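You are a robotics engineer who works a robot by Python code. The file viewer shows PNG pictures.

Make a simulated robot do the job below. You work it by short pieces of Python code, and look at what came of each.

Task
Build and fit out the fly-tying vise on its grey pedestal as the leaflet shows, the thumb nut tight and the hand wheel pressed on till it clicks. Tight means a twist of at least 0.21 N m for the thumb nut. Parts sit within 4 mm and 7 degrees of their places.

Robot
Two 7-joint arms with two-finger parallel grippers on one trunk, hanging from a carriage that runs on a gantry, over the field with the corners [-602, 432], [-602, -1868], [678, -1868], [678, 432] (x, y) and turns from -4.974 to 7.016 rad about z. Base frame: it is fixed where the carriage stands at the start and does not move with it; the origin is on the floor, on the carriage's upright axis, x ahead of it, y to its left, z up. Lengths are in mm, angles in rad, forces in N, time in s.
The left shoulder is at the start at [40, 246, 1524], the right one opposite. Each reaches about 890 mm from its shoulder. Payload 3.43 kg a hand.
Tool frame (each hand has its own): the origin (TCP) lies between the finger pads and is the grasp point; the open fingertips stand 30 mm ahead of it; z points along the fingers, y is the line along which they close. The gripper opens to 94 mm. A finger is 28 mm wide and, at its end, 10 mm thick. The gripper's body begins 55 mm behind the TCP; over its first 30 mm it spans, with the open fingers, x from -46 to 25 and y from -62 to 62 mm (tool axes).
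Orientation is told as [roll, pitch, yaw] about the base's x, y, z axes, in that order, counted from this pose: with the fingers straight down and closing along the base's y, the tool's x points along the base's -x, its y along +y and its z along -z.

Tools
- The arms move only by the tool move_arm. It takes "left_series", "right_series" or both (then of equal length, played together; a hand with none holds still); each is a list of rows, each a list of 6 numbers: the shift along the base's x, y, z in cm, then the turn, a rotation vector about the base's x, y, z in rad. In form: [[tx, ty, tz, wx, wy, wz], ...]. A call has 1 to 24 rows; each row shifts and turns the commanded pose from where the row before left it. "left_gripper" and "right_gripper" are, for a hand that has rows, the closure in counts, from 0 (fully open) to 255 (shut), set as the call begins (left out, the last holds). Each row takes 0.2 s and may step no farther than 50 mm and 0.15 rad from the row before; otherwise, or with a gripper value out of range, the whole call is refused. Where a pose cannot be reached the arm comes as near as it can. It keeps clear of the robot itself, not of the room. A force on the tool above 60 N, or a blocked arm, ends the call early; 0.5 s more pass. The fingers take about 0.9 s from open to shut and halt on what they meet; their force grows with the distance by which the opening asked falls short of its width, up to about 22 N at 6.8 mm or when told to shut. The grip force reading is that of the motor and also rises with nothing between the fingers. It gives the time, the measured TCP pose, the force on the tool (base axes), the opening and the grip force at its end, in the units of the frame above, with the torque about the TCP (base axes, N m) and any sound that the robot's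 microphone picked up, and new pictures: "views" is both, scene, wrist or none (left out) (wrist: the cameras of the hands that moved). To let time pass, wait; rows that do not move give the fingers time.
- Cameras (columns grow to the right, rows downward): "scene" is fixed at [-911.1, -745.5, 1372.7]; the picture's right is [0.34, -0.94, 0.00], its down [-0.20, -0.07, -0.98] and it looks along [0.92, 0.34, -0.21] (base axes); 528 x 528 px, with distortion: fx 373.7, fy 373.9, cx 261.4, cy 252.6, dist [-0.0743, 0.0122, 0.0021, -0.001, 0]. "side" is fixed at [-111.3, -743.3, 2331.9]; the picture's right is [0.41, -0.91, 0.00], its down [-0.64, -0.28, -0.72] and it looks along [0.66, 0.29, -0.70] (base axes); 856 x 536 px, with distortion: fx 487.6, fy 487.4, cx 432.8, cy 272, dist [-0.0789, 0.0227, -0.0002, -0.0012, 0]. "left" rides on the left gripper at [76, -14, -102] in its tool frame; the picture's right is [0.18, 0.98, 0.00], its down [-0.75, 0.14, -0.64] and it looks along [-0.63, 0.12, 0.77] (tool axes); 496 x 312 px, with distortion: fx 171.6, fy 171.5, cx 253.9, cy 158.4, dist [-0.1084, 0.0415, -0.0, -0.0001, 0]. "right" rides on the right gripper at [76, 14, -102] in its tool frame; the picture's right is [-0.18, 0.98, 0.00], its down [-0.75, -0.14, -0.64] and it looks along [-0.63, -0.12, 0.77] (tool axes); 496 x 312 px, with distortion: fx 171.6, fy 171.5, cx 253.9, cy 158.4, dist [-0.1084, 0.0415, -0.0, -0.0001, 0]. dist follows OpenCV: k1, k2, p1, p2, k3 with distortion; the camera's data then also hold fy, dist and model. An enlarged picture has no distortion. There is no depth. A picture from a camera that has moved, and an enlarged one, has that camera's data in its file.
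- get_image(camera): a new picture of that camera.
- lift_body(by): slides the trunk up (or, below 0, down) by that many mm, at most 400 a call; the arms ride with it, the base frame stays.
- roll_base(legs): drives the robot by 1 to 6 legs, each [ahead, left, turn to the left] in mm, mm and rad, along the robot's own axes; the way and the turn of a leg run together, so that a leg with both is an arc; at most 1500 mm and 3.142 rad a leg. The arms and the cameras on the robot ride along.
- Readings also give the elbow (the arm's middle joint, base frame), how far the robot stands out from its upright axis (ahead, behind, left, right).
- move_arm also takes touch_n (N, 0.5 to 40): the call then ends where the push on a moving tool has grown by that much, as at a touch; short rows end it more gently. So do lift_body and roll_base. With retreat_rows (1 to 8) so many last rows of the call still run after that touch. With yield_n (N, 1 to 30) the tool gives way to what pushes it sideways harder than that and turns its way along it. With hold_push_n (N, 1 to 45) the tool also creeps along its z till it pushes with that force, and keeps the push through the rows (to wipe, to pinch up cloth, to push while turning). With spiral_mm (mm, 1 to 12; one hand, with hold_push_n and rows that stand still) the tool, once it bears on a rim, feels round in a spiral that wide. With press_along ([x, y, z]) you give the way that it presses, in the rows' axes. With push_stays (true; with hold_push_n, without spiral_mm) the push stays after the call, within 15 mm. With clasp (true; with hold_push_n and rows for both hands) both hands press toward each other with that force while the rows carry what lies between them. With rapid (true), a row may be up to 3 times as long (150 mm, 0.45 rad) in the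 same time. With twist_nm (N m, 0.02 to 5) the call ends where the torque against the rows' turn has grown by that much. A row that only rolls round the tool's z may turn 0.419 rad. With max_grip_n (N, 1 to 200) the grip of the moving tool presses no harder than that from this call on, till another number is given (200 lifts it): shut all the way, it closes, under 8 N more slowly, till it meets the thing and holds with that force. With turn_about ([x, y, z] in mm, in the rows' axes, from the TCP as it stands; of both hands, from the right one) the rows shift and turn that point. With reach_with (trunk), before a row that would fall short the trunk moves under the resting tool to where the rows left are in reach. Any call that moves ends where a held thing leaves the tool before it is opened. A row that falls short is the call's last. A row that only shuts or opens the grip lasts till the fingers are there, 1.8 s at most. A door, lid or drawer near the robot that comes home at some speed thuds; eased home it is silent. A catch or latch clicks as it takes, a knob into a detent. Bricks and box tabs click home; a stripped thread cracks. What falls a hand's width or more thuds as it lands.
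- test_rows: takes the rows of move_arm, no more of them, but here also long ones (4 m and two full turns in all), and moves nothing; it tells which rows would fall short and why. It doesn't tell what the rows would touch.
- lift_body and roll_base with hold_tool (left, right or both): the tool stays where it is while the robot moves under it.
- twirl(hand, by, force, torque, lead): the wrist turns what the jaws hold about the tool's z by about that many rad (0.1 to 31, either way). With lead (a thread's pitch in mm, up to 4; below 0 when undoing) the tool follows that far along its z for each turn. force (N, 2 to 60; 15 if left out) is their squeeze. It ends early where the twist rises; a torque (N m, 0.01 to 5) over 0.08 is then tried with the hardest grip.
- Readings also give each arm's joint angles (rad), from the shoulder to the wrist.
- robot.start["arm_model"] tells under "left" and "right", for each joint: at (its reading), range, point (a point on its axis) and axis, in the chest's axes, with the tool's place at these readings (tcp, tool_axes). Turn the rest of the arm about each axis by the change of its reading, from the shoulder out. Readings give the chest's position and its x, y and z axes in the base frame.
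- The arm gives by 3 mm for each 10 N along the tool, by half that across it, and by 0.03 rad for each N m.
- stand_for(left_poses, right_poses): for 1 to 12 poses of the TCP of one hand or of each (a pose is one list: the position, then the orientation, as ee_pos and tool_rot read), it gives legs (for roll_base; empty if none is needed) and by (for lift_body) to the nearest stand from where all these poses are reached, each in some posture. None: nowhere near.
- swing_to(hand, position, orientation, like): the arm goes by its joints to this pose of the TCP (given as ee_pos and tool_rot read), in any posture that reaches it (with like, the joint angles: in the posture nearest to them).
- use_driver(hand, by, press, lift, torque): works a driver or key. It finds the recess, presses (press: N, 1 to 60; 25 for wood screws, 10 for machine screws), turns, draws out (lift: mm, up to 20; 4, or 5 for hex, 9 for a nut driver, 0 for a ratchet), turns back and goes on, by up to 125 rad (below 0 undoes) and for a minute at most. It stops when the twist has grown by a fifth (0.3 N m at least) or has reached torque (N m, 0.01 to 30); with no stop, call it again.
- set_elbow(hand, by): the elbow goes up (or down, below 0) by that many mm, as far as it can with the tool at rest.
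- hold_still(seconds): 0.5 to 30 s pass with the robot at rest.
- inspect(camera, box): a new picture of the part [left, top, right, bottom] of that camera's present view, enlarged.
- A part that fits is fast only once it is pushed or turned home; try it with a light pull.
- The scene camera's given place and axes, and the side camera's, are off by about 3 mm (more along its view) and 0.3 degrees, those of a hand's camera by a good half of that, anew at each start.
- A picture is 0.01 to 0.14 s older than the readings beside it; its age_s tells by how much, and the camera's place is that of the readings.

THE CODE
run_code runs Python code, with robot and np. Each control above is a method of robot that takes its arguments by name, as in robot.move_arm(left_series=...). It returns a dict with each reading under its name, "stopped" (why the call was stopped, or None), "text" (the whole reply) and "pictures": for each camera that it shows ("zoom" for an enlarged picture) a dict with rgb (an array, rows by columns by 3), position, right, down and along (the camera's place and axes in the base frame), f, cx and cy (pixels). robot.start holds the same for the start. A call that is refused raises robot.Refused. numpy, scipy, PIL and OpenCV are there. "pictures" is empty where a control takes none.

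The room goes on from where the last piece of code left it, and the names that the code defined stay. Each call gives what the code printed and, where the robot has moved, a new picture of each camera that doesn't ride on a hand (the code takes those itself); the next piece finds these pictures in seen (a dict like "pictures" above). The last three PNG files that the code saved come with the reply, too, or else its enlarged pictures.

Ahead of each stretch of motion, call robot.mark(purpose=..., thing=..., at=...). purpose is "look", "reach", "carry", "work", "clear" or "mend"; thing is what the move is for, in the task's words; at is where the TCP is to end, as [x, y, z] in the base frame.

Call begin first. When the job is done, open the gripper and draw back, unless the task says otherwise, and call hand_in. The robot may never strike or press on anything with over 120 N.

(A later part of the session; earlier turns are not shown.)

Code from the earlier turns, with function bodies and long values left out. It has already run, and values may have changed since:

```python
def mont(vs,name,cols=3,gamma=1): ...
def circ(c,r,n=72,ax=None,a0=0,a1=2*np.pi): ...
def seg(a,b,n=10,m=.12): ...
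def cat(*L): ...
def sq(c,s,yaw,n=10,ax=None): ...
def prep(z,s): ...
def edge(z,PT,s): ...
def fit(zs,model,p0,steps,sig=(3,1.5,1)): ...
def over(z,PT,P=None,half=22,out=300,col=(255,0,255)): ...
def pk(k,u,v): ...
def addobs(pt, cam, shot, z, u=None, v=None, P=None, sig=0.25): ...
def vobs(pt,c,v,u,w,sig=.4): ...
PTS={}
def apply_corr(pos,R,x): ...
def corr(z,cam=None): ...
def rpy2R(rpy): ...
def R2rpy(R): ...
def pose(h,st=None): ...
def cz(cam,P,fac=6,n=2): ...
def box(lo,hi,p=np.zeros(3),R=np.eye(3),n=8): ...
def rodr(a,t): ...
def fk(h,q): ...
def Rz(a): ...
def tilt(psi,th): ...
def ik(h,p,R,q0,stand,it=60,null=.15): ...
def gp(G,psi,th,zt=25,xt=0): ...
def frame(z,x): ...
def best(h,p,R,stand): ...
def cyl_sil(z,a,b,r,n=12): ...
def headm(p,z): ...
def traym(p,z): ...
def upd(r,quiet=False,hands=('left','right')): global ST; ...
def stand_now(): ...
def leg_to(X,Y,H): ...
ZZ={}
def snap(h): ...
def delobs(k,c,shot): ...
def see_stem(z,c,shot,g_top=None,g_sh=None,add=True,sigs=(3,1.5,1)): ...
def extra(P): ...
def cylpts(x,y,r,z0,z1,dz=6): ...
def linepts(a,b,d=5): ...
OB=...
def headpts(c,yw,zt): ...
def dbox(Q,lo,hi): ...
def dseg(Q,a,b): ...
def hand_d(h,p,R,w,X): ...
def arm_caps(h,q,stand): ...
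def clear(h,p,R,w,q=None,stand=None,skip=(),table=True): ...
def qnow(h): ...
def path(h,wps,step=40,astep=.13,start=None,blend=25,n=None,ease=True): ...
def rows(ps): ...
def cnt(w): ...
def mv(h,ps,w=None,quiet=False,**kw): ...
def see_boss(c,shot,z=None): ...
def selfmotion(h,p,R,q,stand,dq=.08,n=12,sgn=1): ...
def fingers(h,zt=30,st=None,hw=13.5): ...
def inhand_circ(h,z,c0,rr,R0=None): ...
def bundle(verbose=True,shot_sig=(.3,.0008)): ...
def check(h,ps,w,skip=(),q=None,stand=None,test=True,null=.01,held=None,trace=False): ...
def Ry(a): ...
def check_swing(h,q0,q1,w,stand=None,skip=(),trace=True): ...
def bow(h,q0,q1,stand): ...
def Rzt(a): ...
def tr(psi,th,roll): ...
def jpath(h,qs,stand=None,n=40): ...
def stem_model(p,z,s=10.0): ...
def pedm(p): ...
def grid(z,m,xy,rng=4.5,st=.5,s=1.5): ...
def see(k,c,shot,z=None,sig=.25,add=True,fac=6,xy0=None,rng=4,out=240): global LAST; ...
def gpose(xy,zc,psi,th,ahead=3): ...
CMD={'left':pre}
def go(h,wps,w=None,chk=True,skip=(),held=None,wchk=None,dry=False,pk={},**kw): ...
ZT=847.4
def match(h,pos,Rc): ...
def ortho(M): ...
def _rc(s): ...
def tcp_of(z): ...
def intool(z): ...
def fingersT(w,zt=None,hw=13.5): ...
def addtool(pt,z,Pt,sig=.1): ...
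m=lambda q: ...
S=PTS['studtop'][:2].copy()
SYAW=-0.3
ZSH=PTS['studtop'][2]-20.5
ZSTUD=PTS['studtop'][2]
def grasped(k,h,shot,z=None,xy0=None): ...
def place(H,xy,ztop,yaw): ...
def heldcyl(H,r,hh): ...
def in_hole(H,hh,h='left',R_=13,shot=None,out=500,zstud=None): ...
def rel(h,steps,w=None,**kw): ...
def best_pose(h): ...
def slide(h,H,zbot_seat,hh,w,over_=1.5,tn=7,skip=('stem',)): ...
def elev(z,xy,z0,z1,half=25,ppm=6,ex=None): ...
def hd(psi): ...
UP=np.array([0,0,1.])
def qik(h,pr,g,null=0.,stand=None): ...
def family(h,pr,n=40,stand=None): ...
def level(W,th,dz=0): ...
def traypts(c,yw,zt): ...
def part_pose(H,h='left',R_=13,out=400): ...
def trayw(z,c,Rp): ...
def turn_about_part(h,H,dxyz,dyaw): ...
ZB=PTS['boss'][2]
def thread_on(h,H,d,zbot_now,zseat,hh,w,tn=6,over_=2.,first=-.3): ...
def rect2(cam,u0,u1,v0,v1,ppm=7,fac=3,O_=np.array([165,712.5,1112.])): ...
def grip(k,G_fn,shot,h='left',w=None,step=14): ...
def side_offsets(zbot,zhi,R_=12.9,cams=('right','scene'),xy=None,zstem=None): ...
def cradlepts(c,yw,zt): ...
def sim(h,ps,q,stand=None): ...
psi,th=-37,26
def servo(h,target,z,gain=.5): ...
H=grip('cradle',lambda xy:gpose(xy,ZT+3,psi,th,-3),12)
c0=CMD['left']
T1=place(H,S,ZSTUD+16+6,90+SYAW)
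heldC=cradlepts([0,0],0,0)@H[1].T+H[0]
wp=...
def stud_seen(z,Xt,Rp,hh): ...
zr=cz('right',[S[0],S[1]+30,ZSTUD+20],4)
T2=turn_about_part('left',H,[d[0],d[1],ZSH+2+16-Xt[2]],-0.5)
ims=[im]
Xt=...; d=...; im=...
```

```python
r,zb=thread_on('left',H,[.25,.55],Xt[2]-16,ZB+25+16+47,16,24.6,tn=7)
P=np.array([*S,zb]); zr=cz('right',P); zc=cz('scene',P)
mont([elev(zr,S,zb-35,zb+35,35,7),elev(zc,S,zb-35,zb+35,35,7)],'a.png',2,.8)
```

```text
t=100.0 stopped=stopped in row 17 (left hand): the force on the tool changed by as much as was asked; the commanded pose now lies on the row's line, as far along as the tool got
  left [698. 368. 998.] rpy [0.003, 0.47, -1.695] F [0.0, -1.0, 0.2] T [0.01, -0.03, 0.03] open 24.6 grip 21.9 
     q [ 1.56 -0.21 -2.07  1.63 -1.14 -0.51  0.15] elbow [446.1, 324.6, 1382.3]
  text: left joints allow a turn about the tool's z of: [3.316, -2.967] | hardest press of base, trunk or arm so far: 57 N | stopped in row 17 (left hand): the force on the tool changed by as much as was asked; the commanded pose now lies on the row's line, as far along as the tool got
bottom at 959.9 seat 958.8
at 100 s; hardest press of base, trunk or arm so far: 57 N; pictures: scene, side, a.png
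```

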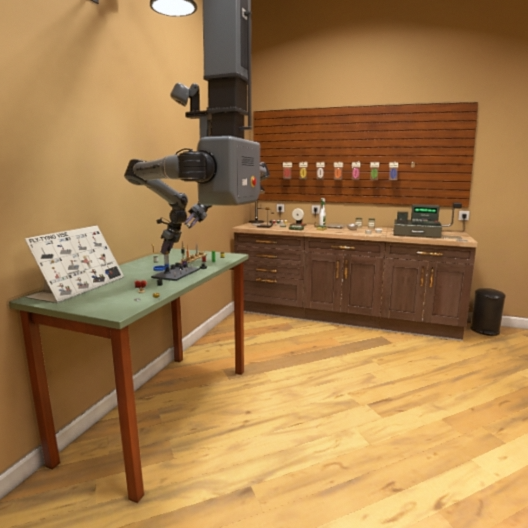

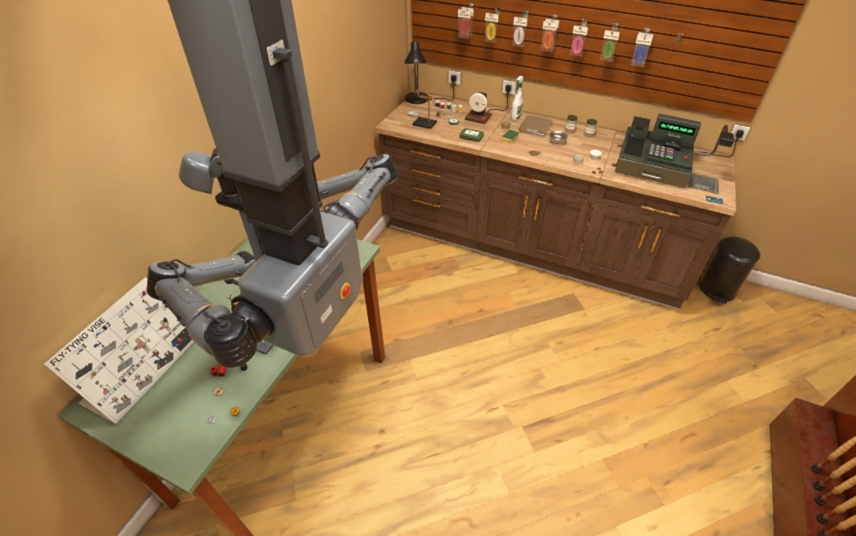

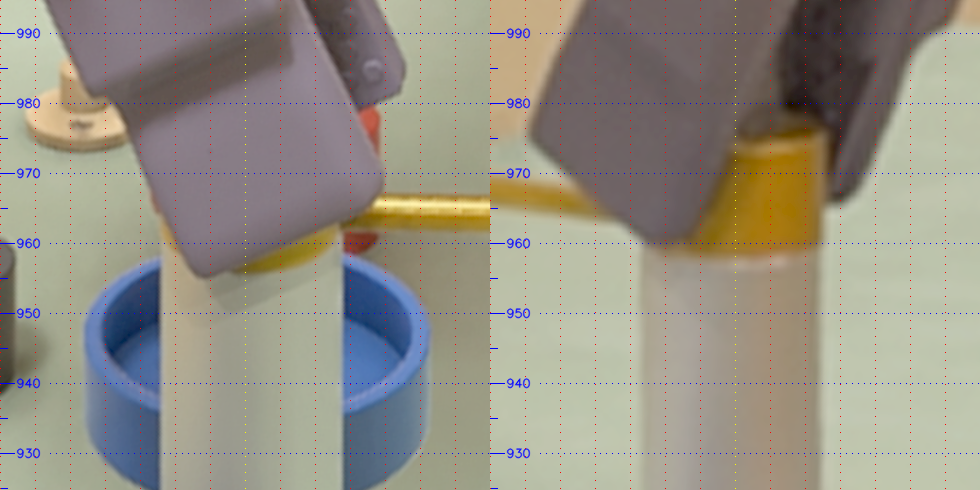

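```python
def cradlepts(c,yw,zt):
    d=np.array([np.cos(yw),np.sin(yw),0]); n=np.array([np.sin(yw),-np.cos(yw),0]); a=np.array([c[0],c[1],zt-12]); e=a+80*d; f=e+[0,0,38]
    return np.vstack([linepts(a+UP*2.5,e+UP*2.5,2),linepts(e,f),linepts(f,f+13*n+[0,0,13]),linepts(f,f-13*n+[0,0,13])])
OB['cradle']=cradlepts(S,np.radians(90),976); OB['stack']=cylpts(*S,13,871,976); c0=CMD['left']
psi,th=62,26
G=gpose(PTS['sp2'],ZT+4,psi,th,-2); pre=(G[0]+UP*36-hd(psi)*6,G[1])
wp=[(c0[0]-hd(83)*42+UP*14,c0[1]),(c0[0]-hd(83)*62+UP*14+[-45,0,0],tilt(76,26)),(pre[0]+[22,0,45],tilt(psi+2,th)),pre]
ps=go('left',wp,wchk=38,dry=True,pk=dict(step=30,astep=.135,blend=10)); check('left',ps,38,null=0,trace=True,test=False);
```

```text
rows 10 ik err 0.0 margin 0.11 J2min -0.23 q [ 1.53  0.22 -2.46  2.07 -0.51 -0.83 -0.52] elbow [ 293.  332. 1364.]
  clear: ['finger-stack 6@0', 'body-stem 12@0', 'finger-stem 12@0', 'finger-cradle 18@0', 'finger-sp2 19@10', 'finger-table 41@10', 'finger-head 45@10']
  test: every row is in reach
    0 [ 1.56 -0.21 -2.07  1.63 -1.14 -0.51  0.15] [ 445.  323. 1382.] 0.0
    2 [ 1.57 -0.23 -2.04  1.75 -1.24 -0.54  0.3 ] [ 449.  322. 1387.] 0.0
    4 [ 1.6  -0.1  -2.09  1.97 -1.18 -0.61  0.23] [ 406.  333. 1396.] 0.0
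    6 [ 1.59  0.05 -2.2   2.08 -1.   -0.72  0.01] [ 355.  338. 1390.] 0.0
    8 [ 1.58  0.19 -2.35  2.12 -0.72 -0.8  -0.32] [ 305.  335. 1382.] 0.0
    10 [ 1.53  0.22 -2.46  2.07 -0.51 -0.83 -0.52] [ 293.  332. 1364.] 0.0
rows 10 ik err 0.0 margin 0.11 J2min -0.23 q [ 1.53  0.22 -2.46  2.07 -0.51 -0.83 -0.52] elbow [ 293.  332. 1364.]
  clear: ['finger-stack 6@0', 'body-stem 12@0', 'finger-stem 12@0', 'finger-cradle 18@0', 'finger-sp2 19@10', 'finger-table 41@10', 'finger-head 45@10']
at 100 s; hardest press of base, trunk or arm so far: 57 N; pictures: scene, side
```

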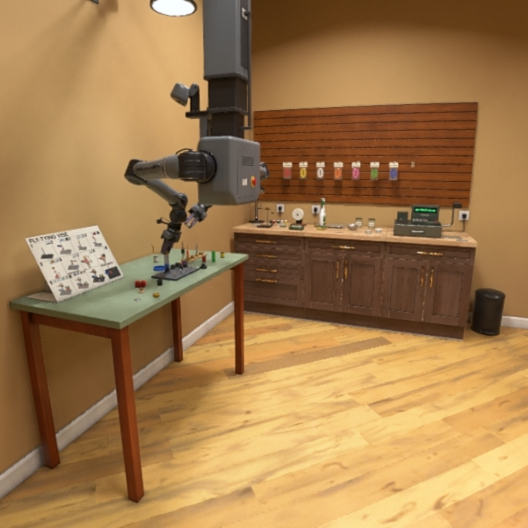

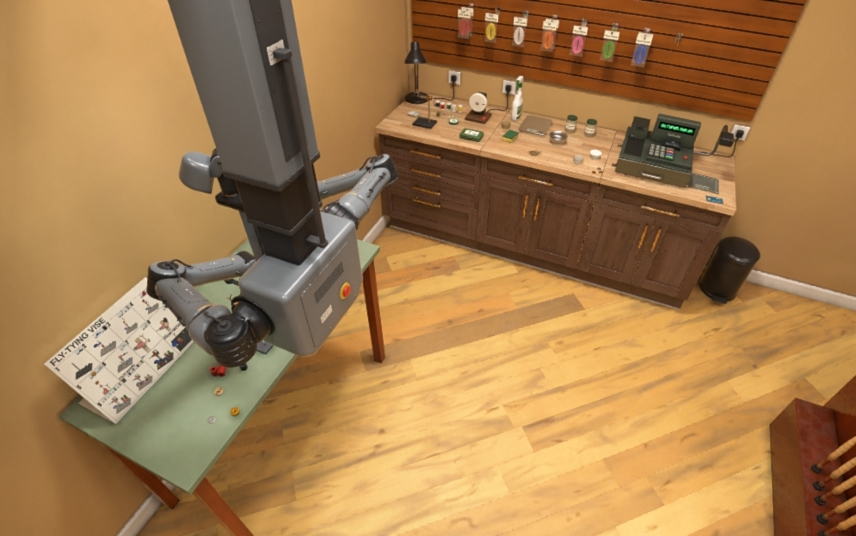

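```python
psi,th=50,26
G=gpose(PTS['sp2'],ZT+4,psi,th,-2); pre=(G[0]+UP*36-hd(psi)*6,G[1])
wp=[(c0[0]-hd(83)*42+UP*14,tilt(81,25)),(c0[0]-hd(83)*60+UP*14+[-45,0,0],tilt(70,25)),(pre[0]+[22,0,45],tilt(psi+3,th)),pre]
ps=go('left',wp,wchk=38,dry=True,pk=dict(step=30,astep=.135,blend=10))
robot.mark(purpose='clear',thing='brass bobbin cradle',at=wp[1][0].tolist())
r=mv('left',[[0]*6],38,quiet=True); print(r['left_opening'])
robot.mark(purpose='reach',thing='second black spacer',at=G[0].tolist())
r=go('left',wp,chk=False,pk=dict(step=30,astep=.135,blend=10))
im=see('sp2','left',13,rng=3,out=400)
if not r['stopped'] and 'leant' not in r['text']: H=grip('sp2',lambda xy:gpose(xy,ZT+4,psi,th,-2),13)
```

```text
rows 10 ik err 0.0 margin 0.06 J2min -0.21 q [ 1.55  0.29 -2.5   2.07 -0.32 -0.74 -0.88] elbow [ 268.  327. 1370.]
  clear: ['finger-stack 6@0', 'body-stem 12@0', 'finger-stem 12@0', 'finger-cradle 18@0', 'finger-sp2 19@10', 'finger-table 41@10', 'finger-head 44@10']
  test: every row is in reach
37.7
t=103.4 stopped=None
  left [530.5 296.7 921.3] rpy [-0.004, 0.45, -2.27] F [0.1, -0.7, -0.2] T [0.01, 0.01, 0.02] open 37.7 grip 0.0 
     q [ 1.35  0.49 -2.25  2.06 -0.47 -0.79 -1.09] elbow [209.6, 294.1, 1312.6]
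  text: left joints allow a turn about the tool's z of: [2.094, -6.283] | hardest press of base, trunk or arm so far: 57 N
  off [-0.06 -0.76 -0.6 ] rot mrad [-0.58  5.19  0.67]
sp2 left d [-0.26  0.1 ] [12.9  11.75 50.54] 0.39
  pose - cmd [-0.05 -1.02 -1.52]
rows 4 ik err 0.0 margin 0.29 J2min 0.46 q [ 1.29  0.46 -2.28  1.95 -0.36 -0.76 -1.18] elbow [ 218.  293. 1296.]
  clear: ['finger-table 6@4', 'finger-head 29@4', 'finger-ped 47@4', 'finger-tray 64@2', 'body-table 72@4', 'body-head 72@4', 'finger-peg 74@3.5']
  test: every row is in reach
t=104.7 stopped=None
  left [533.7 302.6 887.1] rpy [-0.004, 0.45, -2.27] F [0.2, -0.3, -0.2] T [0.04, 0.0, 0.01] open 37.7 grip 0.2 
     q [ 1.26  0.48 -2.23  1.96 -0.39 -0.77 -1.2 ] elbow [212.7, 287.8, 1287.6]
  text: left joints allow a turn about the tool's z of: [2.094, -6.283] | hardest press of base, trunk or arm so far: 57 N
  off [-0.48 -0.21 -0.06] rot mrad [-0.58  5.19  0.67]
sp2 left d [-0.68  0.74] [12.63 11.67 49.66] 0.32
want [-2.61  0.   14.03] have [-2.27 -0.31 14.17]
t=105.4 stopped=None
  left [533.8 302.6 886.9] rpy [-0.004, 0.45, -2.27] F [-0.9, -0.5, -0.3] T [0.03, -0.01, 0.01] open 24.8 grip 21.8 
     q [ 1.26  0.48 -2.23  1.96 -0.39 -0.77 -1.2 ] elbow [212.7, 287.8, 1287.6]
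  text: left joints allow a turn about the tool's z of: [2.094, -6.283] | hardest press of base, trunk or arm so far: 57 N
sp2 left d [-0.32  0.52] [12.89 11.76 50.29] 0.35
in tool [-2.17  0.01 14.  ]
at 105 s; hardest press of base, trunk or arm so far: 57 N; pictures: scene, side, a.png
```

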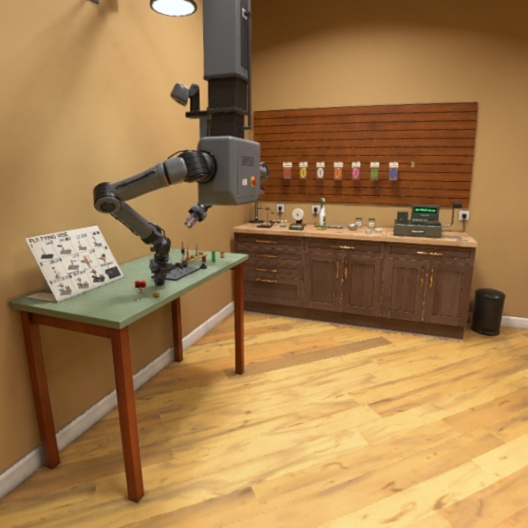

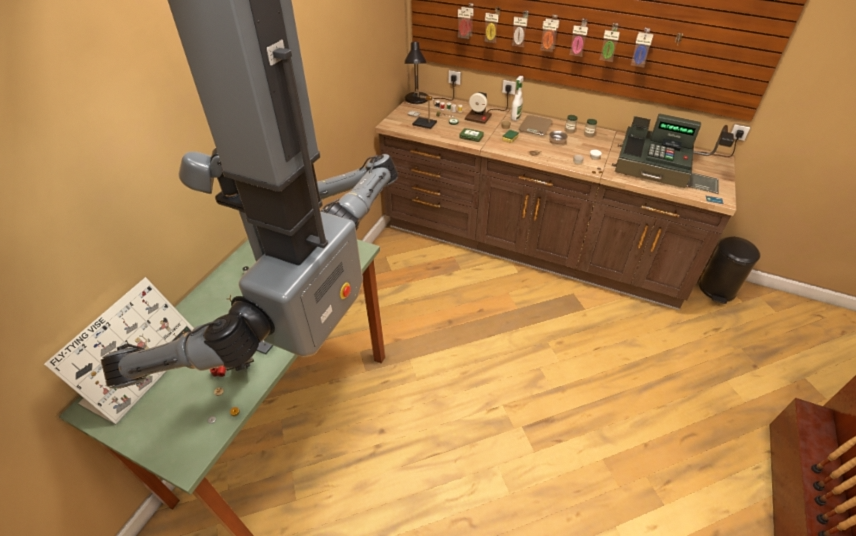

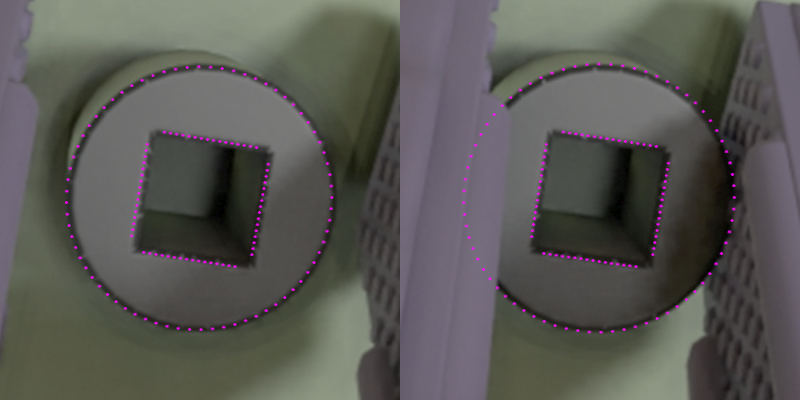

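```python
def over_stud(H,hh,R_=12.9,yaw=0):
    """from just above the stud: measure, lower to 2 mm over the shoulder, measure, correct if needed"""
    d,yw,im0,zl,Xt=in_hole(H,hh,R_=R_); ims=[im0]
    if np.abs(d).max()>1.95: mont(ims,'a.png',1,.7); return None
    dy=((SYAW+yaw-yw+45)%90)-45
    r=go('left',[turn_about_part('left',H,[d[0]*.7,d[1]*.7,ZSH+2+hh-Xt[2]],dy*.7)],chk=False,pk=dict(step=7))
    d,yw,im,zl,Xt=in_hole(H,hh,R_=R_); ims.append(im)
    if np.abs(d).max()>.6:
        r=rel('left',[[d[0]*.6,d[1]*.6,-.1],[d[0]*.4,d[1]*.4,-.1]],quiet=True); d,yw,im,zl,Xt=in_hole(H,hh,R_=R_); ims.append(im)
    mont(ims,'a.png',3,.7); return d,yw,Xt
c0=CMD['left']; T1=place(H,S,ZSTUD+25+7,SYAW)
wp=[(c0[0]+UP*50,c0[1]),(T1[0]+[-85,-35,-25],tilt(22,th)),(T1[0]+[-26,-10,22],tilt(4,th)),(T1[0]+[0,0,13],T1[1]),T1]
robot.mark(purpose='carry',thing='second black spacer',at=place(H,S,976+25,SYAW)[0].tolist())
r=go('left',wp,held=heldcyl(H,13,25),pk=dict(step=34,astep=.12,blend=14))
res=over_stud(H,25)
```

```text
rows 11 ik err 0.0 margin 0.33 J2min 0.19 q [ 1.68  0.19 -1.92  1.78 -0.77  0.04 -1.56] elbow [ 311.  335. 1429.]
  clear: ['finger-table 6@0', 'held-stem 12@11', 'finger-stem 15@11', 'finger-head 35@0', 'held-head 49@0', 'finger-ped 51@0', 'finger-tray 55@2.5']
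  test: every row is in reach
t=108.0 stopped=None
  left [ 695.   369.  1092.6] rpy [0.0, 0.449, 3.127] F [-0.2, 0.2, 0.4] T [0.0, -0.01, 0.03] open 24.8 grip 21.7 
     q [ 1.67  0.2  -1.9   1.78 -0.8   0.03 -1.57] elbow [309.1, 335.0, 1421.1]
  text: left joints allow a turn about the tool's z of: [1.745, -4.887] | hardest press of base, trunk or arm so far: 57 N
  off [ 1.02 -2.56  0.42] rot mrad [-2.18 -0.16 -2.44]
slip [ 0.02  0.06 -1.4  11.71] top [ 697.46  370.39 1078.53] yaw -1.85 lean [-0.1   0.11] | stud [697.36 372.21] score 0.38 0.48 | stud - hole [-0.14  1.86]
t=109.4 stopped=None
  left [ 693.8  371.  1067.5] rpy [-0.002, 0.449, -3.137] F [-0.4, -0.1, 0.0] T [0.0, 0.0, 0.01] open 24.8 grip 21.5 
     q [ 1.62  0.19 -1.93  1.75 -0.77 -0.01 -1.59] elbow [312.1, 334.5, 1405.1]
  text: left joints allow a turn about the tool's z of: [1.745, -4.887] | hardest press of base, trunk or arm so far: 57 N
  off [-0.08 -1.78  0.72] rot mrad [-0.38 -0.2  -1.31]
slip [-0.12  0.    1.05 11.39] top [ 697.89  371.84 1053.24] yaw 1.59 lean [-0.03  0.04] | stud [697.34 372.6 ] score 0.36 0.65 | stud - hole [-0.56  0.78]
slip [ 0.03 -0.09 -1.78 11.58] top [ 697.95  372.49 1053.57] yaw -1.15 lean [0.02 0.1 ] | stud [697.7  371.98] score 0.36 0.66 | stud - hole [-0.23 -0.46]
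at 110 s; hardest press of base, trunk or arm so far: 57 N; pictures: scene, side, a.png
```

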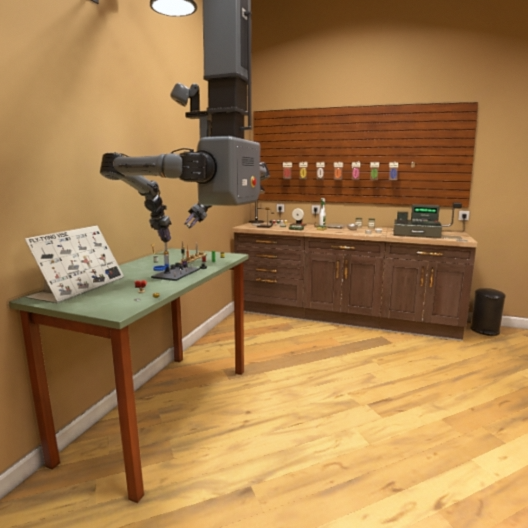

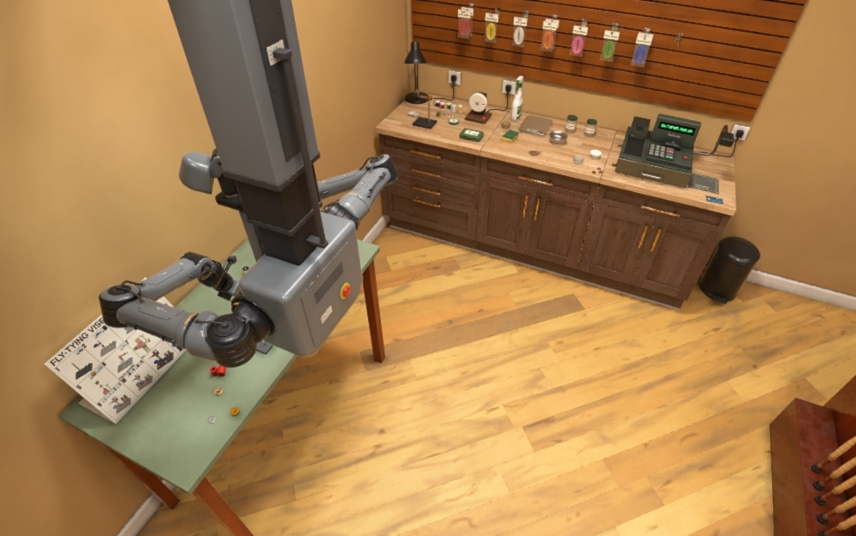

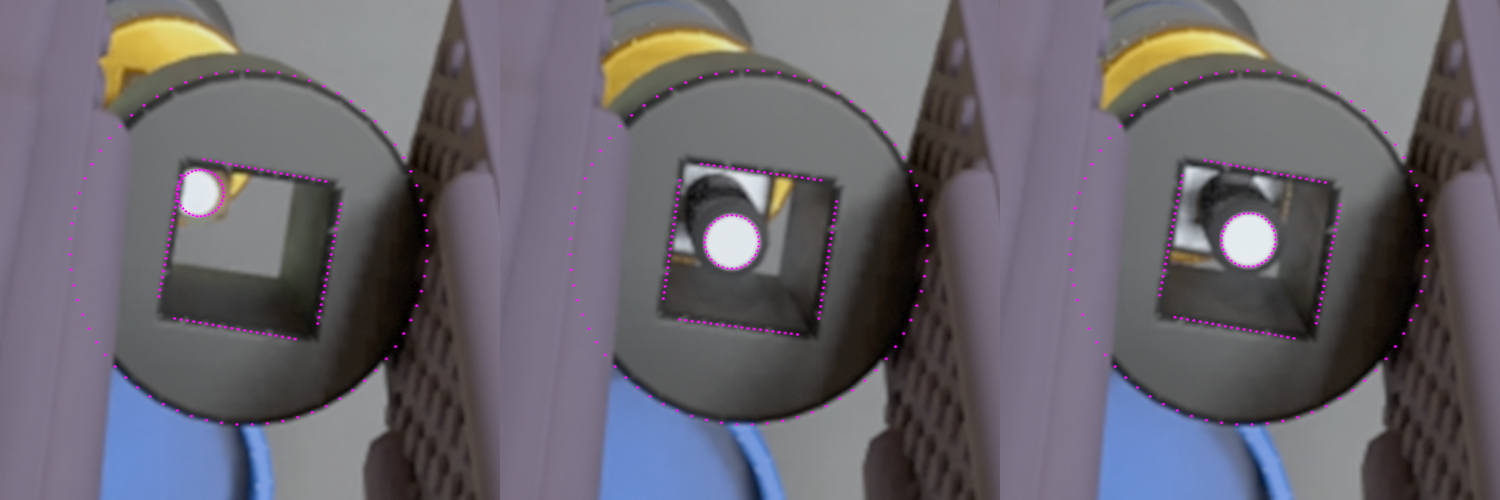

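```python
d,yw,Xt=res
r,zb=thread_on('left',H,[-.15,-.35],Xt[2]-25,975.8,25,24.8,tn=7)
P=np.array([*S,zb]); zr=cz('right',P); zc=cz('scene',P)
mont([elev(zr,S,zb-35,zb+35,35,7),elev(zc,S,zb-35,zb+35,35,7)],'a.png',2,.8)
```

```text
t=115.2 stopped=stopped in row 16 (left hand): the force on the tool changed by as much as was asked; the commanded pose now lies on the row's line, as far along as the tool got
  left [ 693.4  372.3 1015.4] rpy [-0.002, 0.449, -3.137] F [0.1, -0.5, 0.6] T [0.02, -0.04, -0.01] open 24.8 grip 22.2 
     q [ 1.53  0.16 -2.    1.67 -0.69 -0.04 -1.66] elbow [324.2, 333.8, 1377.0]
  text: left joints allow a turn about the tool's z of: [1.745, -5.061] | hardest press of base, trunk or arm so far: 57 N | stopped in row 16 (left hand): the force on the tool changed by as much as was asked; the commanded pose now lies on the row's line, as far along as the tool got
bottom at 976.0 seat 975.8
at 115 s; hardest press of base, trunk or arm so far: 57 N; pictures: scene, side, a.png
```

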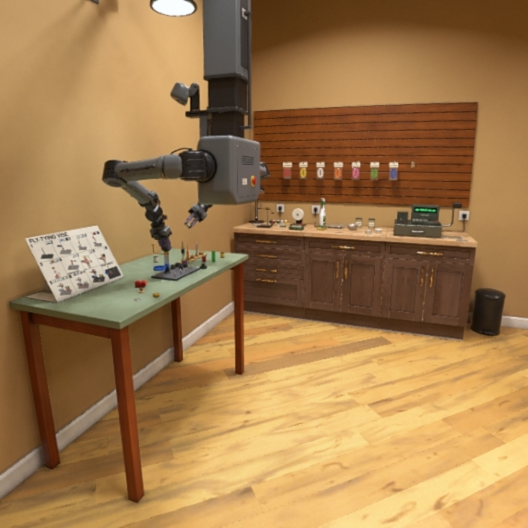

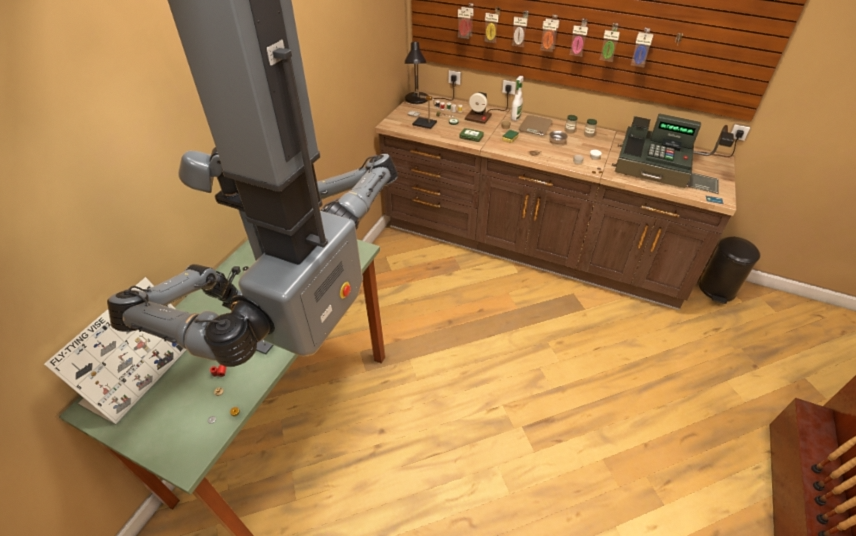

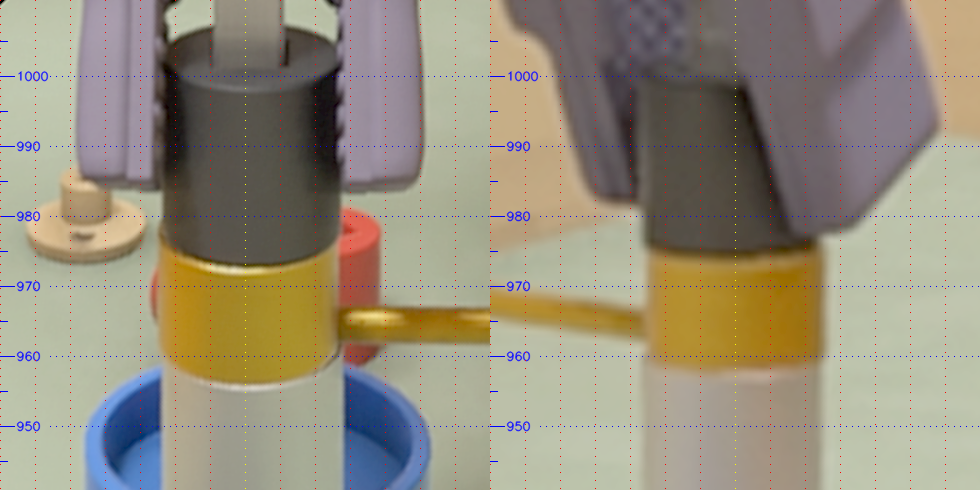

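```python
OB['stack']=cylpts(*S,13,871,1001); c0=CMD['left']; OB['head']=headpts(PTS['head'],np.radians(32),PTS['head'][2])
psi,th=32,26
def Ghead(xy,yaw=32): return gpose(np.array(xy[:2])+13.3*hd(yaw-90)[:2],ZT+3,yaw,th,-6)
G=Ghead(PTS['head']); pre=(G[0]+UP*38-hd(psi)*6,G[1])
wp=[(c0[0]-hd(0)*45+UP*10,c0[1]),(c0[0]-hd(0)*110+UP*5,tilt(10,26)),(pre[0]+[22,0,35],tilt(psi-3,th)),pre]
ps=go('left',wp,wchk=68,dry=True,pk=dict(step=30,astep=.135,blend=10))
robot.mark(purpose='clear',thing='second black spacer',at=wp[0][0].tolist())
r=mv('left',[[0]*6],38,quiet=True); print(r['left_opening'])
robot.mark(purpose='reach',thing='red head',at=G[0].tolist())
r=go('left',wp,68,chk=False,pk=dict(step=30,astep=.135,blend=10))
im=see('head','left',14,rng=3,out=400); z=cz('left',PTS['head']+[7,-11,-10],4)
ph,s=fit(z,lambda p,z:headm([p[0],p[1],PTS['head'][2],p[2],25.6,34,13.9,14,5.2],z),[*LAST[:2],32],[.5,.5,1]); print(ph,s)
mont([im,over(z,headm([ph[0],ph[1],PTS['head'][2],ph[2],25.6,34,13.9,14,5.2],z),half=40,out=400)],'a.png',2,.8)
```

```text
rows 10 ik err 0.0 margin 0.39 J2min 0.20 q [ 1.38  0.73 -2.18  1.91 -0.42 -0.37 -1.66] elbow [ 140.  259. 1333.]
  clear: ['finger-cradle 15@0', 'finger-head 18@10', 'finger-stack 20@1', 'body-stem 27@0', 'finger-stem 28@1', 'finger-table 42@10', 'body-cradle 59@0']
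  test: every row is in reach
37.7
t=118.3 stopped=None
  left [468.8 367.2 921.7] rpy [-0.002, 0.449, -2.581] F [0.1, -0.3, -0.4] T [0.01, -0.02, 0.02] open 67.5 grip 0.1 
     q [ 1.37  0.73 -2.17  1.91 -0.42 -0.37 -1.66] elbow [142.0, 256.4, 1332.8]
  text: left joints allow a turn about the tool's z of: [1.396, -5.061] | hardest press of base, trunk or arm so far: 57 N
  off [ 0.05  0.18 -1.2 ] rot mrad [-1.01  5.01  2.96]
head left d [-0.69 -0.33] [12.99 11.27 31.55] 0.38
[472.69 385.31  31.84] 0.2943795683191531
at 118 s; hardest press of base, trunk or arm so far: 57 N; pictures: scene, side, a.png
```

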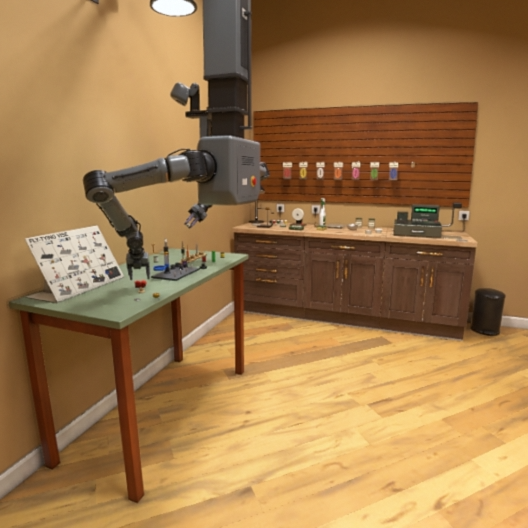

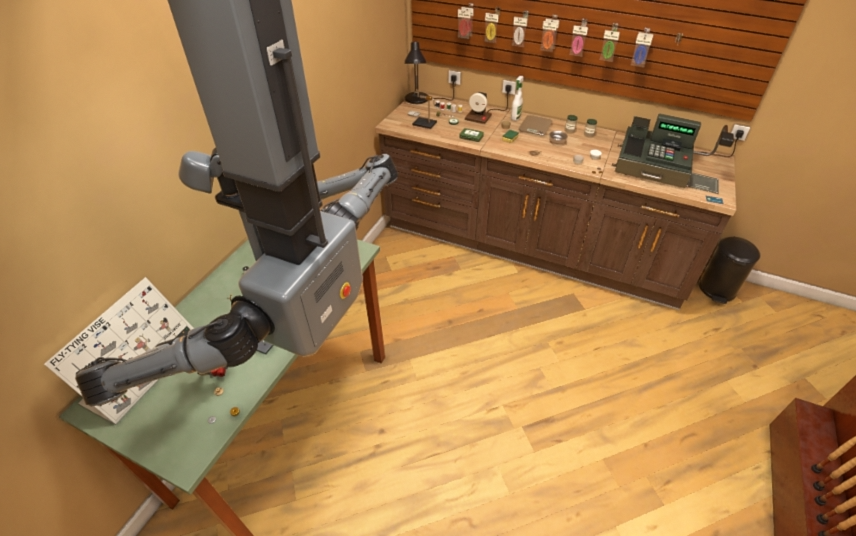

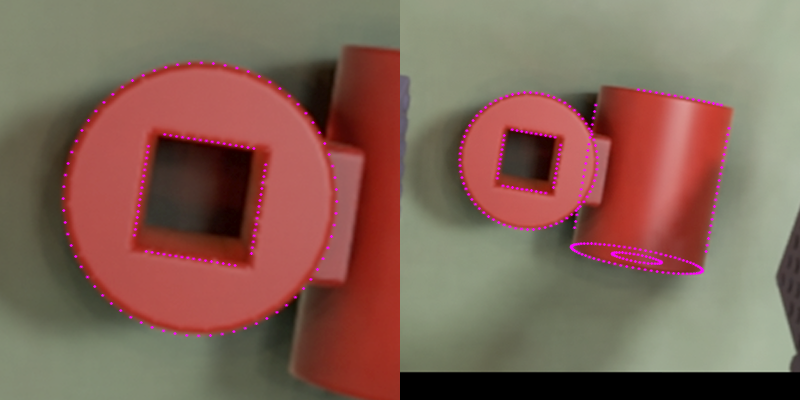

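```python
def grip(k,G_fn,shot,h='left',w=None,step=14):
    z=ZZ[k,h,shot]; G=G_fn(LAST[:2]); Gc=servo(h,G,z)
    r=go(h,[Gc],w,pk=dict(step=step),skip=(k,))
    im=see(k,h,shot+.1,rng=2.5,out=400,add=False); z=ZZ[k,h,shot+.1]; pc,Rc=tcp_of(z); X=np.array([*LAST[:2],PTS[k][2]]); G=G_fn(LAST[:2])
    have=Rc.T@(X-pc); want=G[1].T@(X-G[0]); print('want',want,'have',have)
    if r['stopped'] or abs(have[1]-want[1])>2.5: mont([im],'a.png',1,.7); return None
    r=mv(h,[[0]*6],0); H,im2=grasped(k,h,shot+.2); mont([im,im2],'a.png',2,.7); OB.pop(k,None); return H
H=grip('head',lambda xy:Ghead(xy,31.8),14)
```

```text
pose - cmd [-0.29 -0.12 -1.47]
rows 4 ik err 0.0 margin 0.38 J2min 0.67 q [ 1.3   0.67 -2.18  1.8  -0.35 -0.35 -1.71] elbow [ 156.  262. 1309.]
  clear: ['finger-table 4@4', 'body-peg 51@4', 'finger-peg 56@4', 'body-table 70@4', 'finger-tray 90@2', 'finger-ped 100@4']
  test: every row is in reach
t=119.5 stopped=None
  left [472.8 369.5 886.2] rpy [-0.002, 0.449, -2.583] F [0.6, -0.4, 0.6] T [-0.03, 0.03, 0.0] open 67.5 grip 0.1 
     q [ 1.29  0.67 -2.18  1.81 -0.36 -0.36 -1.7 ] elbow [156.1, 262.4, 1307.6]
  text: left joints allow a turn about the tool's z of: [1.396, -6.283] | hardest press of base, trunk or arm so far: 57 N
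  off [-0.63 -0.59  0.42] rot mrad [-1.    5.01  4.45]
head left d [-1.75  1.  ] [12.96 11.12 30.35] 0.36
want [  2.73 -13.3   12.22] have [  2.69 -13.47  12.54]
t=120.7 stopped=None
  left [472.7 369.9 886.2] rpy [-0.002, 0.449, -2.589] F [-0.3, 0.1, 0.4] T [0.01, 0.05, -0.01] open 52.3 grip 22.1 
     q [ 1.29  0.67 -2.18  1.8  -0.36 -0.36 -1.71] elbow [156.1, 262.4, 1307.6]
  text: left joints allow a turn about the tool's z of: [1.396, -6.283] | hardest press of base, trunk or arm so far: 57 N
head left d [-1.88  1.26] [12.93 11.74 31.33] 0.36
in tool [  2.55 -13.44  12.47]
at 121 s; hardest press of base, trunk or arm so far: 57 N; pictures: scene, side, a.png
```

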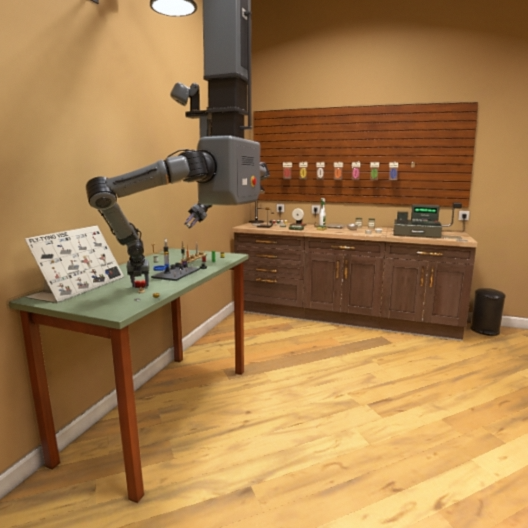

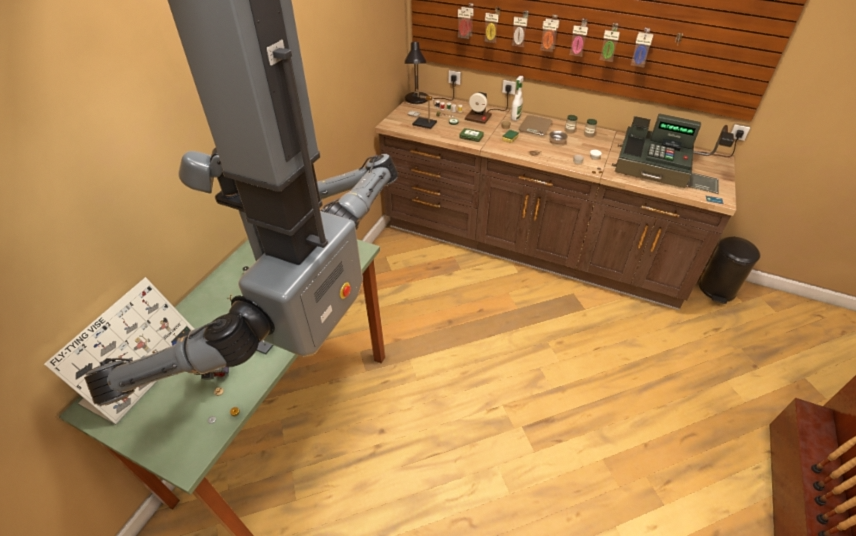

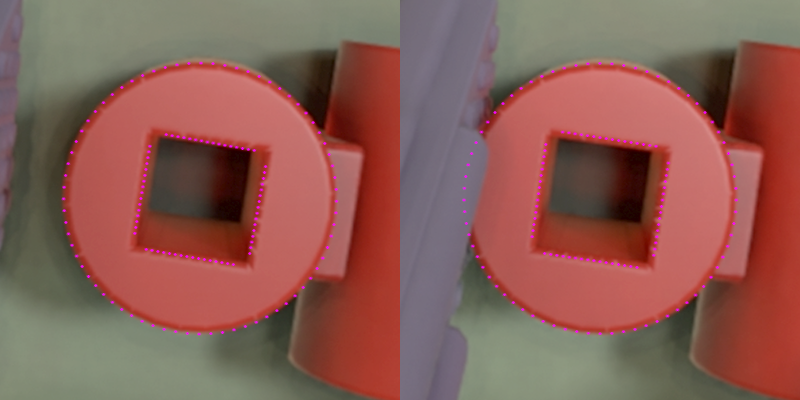

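```python
pc,Rc=tcp_of(ZZ['head','left',14.2]); hy=np.arctan2(Rc[1,2],Rc[0,2]); print(np.degrees(hy)); H=(H[0],Rc.T@Rz(hy))
def over_stud(H,hh,R_=12.9):
    d,yw,im0,zl,Xt=in_hole(H,hh,R_=R_); ims=[im0]
    if np.abs(d).max()>1.98: mont(ims,'a.png',1,.7); return None
    r=go('left',[turn_about_part('left',H,[d[0]*.6,d[1]*.6,ZSH+2+hh-Xt[2]],0)],chk=False,pk=dict(step=7))
    d,yw,im,zl,Xt=in_hole(H,hh,R_=R_); ims.append(im)
    if np.abs(d).max()>.75:
        r=rel('left',[[d[0]*.5,d[1]*.5,-.1],[d[0]*.3,d[1]*.3,-.1]],quiet=True); d,yw,im,zl,Xt=in_hole(H,hh,R_=R_); ims.append(im)
    mont(ims,'a.png',3,.7); return d,yw,Xt
c0=CMD['left']; T1=place(H,S+[-.3,1.4],ZSTUD+28+7,SYAW); heldH=headpts([0,0],0,0)@H[1].T+H[0]
wp=[(c0[0]+UP*50,c0[1]),(T1[0]+[-100,5,-25],tilt(14,th)),(T1[0]+[-30,0,22],tilt(2,th)),(T1[0]+[0,0,13],T1[1]),T1]
robot.mark(purpose='carry',thing='red head',at=place(H,S,1001+28,SYAW)[0].tolist())
r=go('left',wp,held=heldH,pk=dict(step=34,astep=.12,blend=14))
res=over_stud(H,28,13)
```

```text
31.848364981094402
rows 12 ik err 0.0 margin 0.39 J2min 0.21 q [ 1.67  0.21 -1.91  1.82 -0.79  0.01 -1.55] elbow [ 305.  334. 1425.]
  clear: ['finger-table 4@0', 'held-stem 11@12', 'finger-stem 17@12', 'held-peg 50@0', 'body-peg 51@0', 'held-stack 53@12', 'finger-peg 54@0']
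  test: every row is in reach
t=123.6 stopped=None
  left [ 691.8  358.7 1093. ] rpy [-0.002, 0.446, 3.132] F [0.0, 0.2, -0.9] T [0.01, 0.01, -0.03] open 52.3 grip 22.0 
     q [ 1.67  0.21 -1.91  1.82 -0.79  0.   -1.55] elbow [305.3, 334.5, 1426.2]
  text: left joints allow a turn about the tool's z of: [1.745, -4.712] | hardest press of base, trunk or arm so far: 57 N
  off [ 1.84 -0.84  1.27] rot mrad [-0.28  2.26  0.9 ]
slip [ 0.08  0.02 -0.54 11.81] top [ 697.98  373.87 1082.05] yaw -0.76 lean [ 0.13 -0.08] | stud [697.04 372.96] score 0.38 0.45 | stud - hole [-0.88 -0.95]
t=125.0 stopped=None
  left [ 689.   359.9 1066.6] rpy [-0.002, 0.445, 3.133] F [0.4, -0.2, -1.4] T [0.0, 0.04, -0.02] open 52.3 grip 21.9 
     q [ 1.62  0.2  -1.94  1.79 -0.76 -0.03 -1.59] elbow [312.1, 339.8, 1411.1]
  text: left joints allow a turn about the tool's z of: [1.745, -4.887] | hardest press of base, trunk or arm so far: 57 N
  off [-0.43  0.92  0.79] rot mrad [-0.28  3.26  1.9 ]
slip [-0.07 -0.09 -2.57 11.26] top [ 697.25  373.99 1055.32] yaw -2.78 lean [ 0.04 -0.01] | stud [698.09 372.91] score 0.36 0.67 | stud - hole [ 0.87 -1.09]
slip [-0.09 -0.12 -1.41 11.24] top [ 697.52  372.64 1055.64] yaw -1.64 lean [0.08 0.04] | stud [698.01 372.52] score 0.36 0.66 | stud - hole [ 0.53 -0.1 ]
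at 125 s; hardest press of base, trunk or arm so far: 57 N; pictures: scene, side, a.png
```

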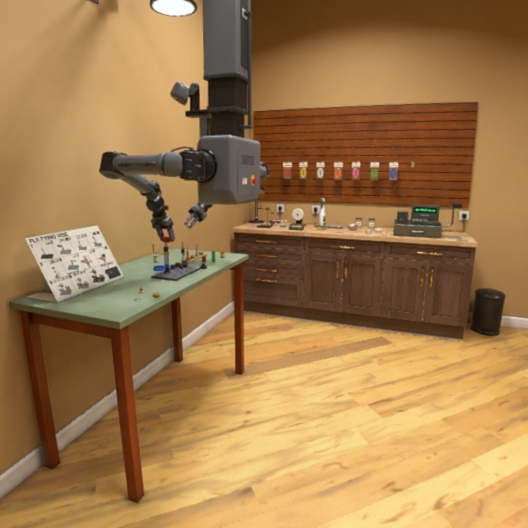

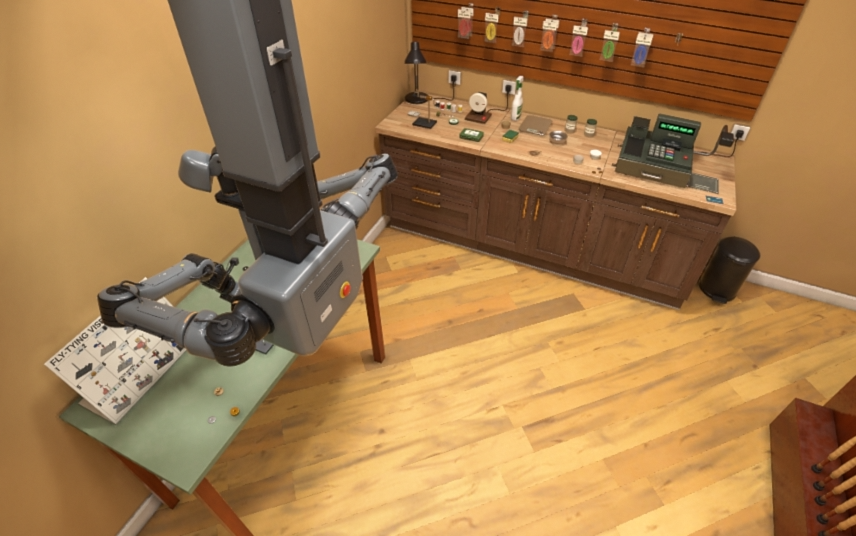

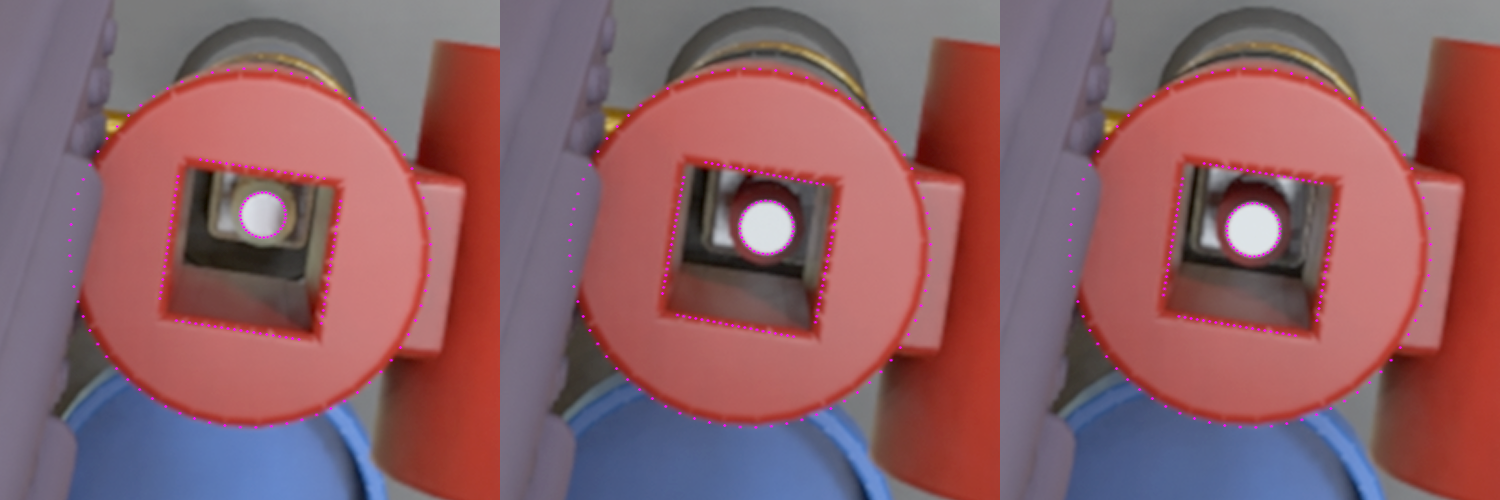

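```python
d,yw,Xt=res
r,zb=thread_on('left',H,[.5,-.1],Xt[2]-28,1000.8,28,52,tn=7)
P=np.array([*S,zb]); zr=cz('right',P); zc=cz('scene',P)
mont([elev(zr,S,zb-25,zb+55,45,7),elev(zc,S,zb-25,zb+55,45,7)],'a.png',2,.8)
```

```text
t=128.9 stopped=None
  left [ 690.5  357.6 1039.2] rpy [-0.002, 0.449, 3.134] F [-0.6, -0.6, 4.3] T [-0.04, -0.04, -0.01] open 52.3 grip 22.3 
     q [ 1.57  0.18 -1.97  1.75 -0.73 -0.06 -1.62] elbow [311.6, 335.5, 1390.8]
  text: left joints allow a turn about the tool's z of: [1.745, -4.887] | hardest press of base, trunk or arm so far: 57 N
bottom at 1001.2 seat 1000.8
at 129 s; hardest press of base, trunk or arm so far: 57 N; pictures: scene, side, a.png
```

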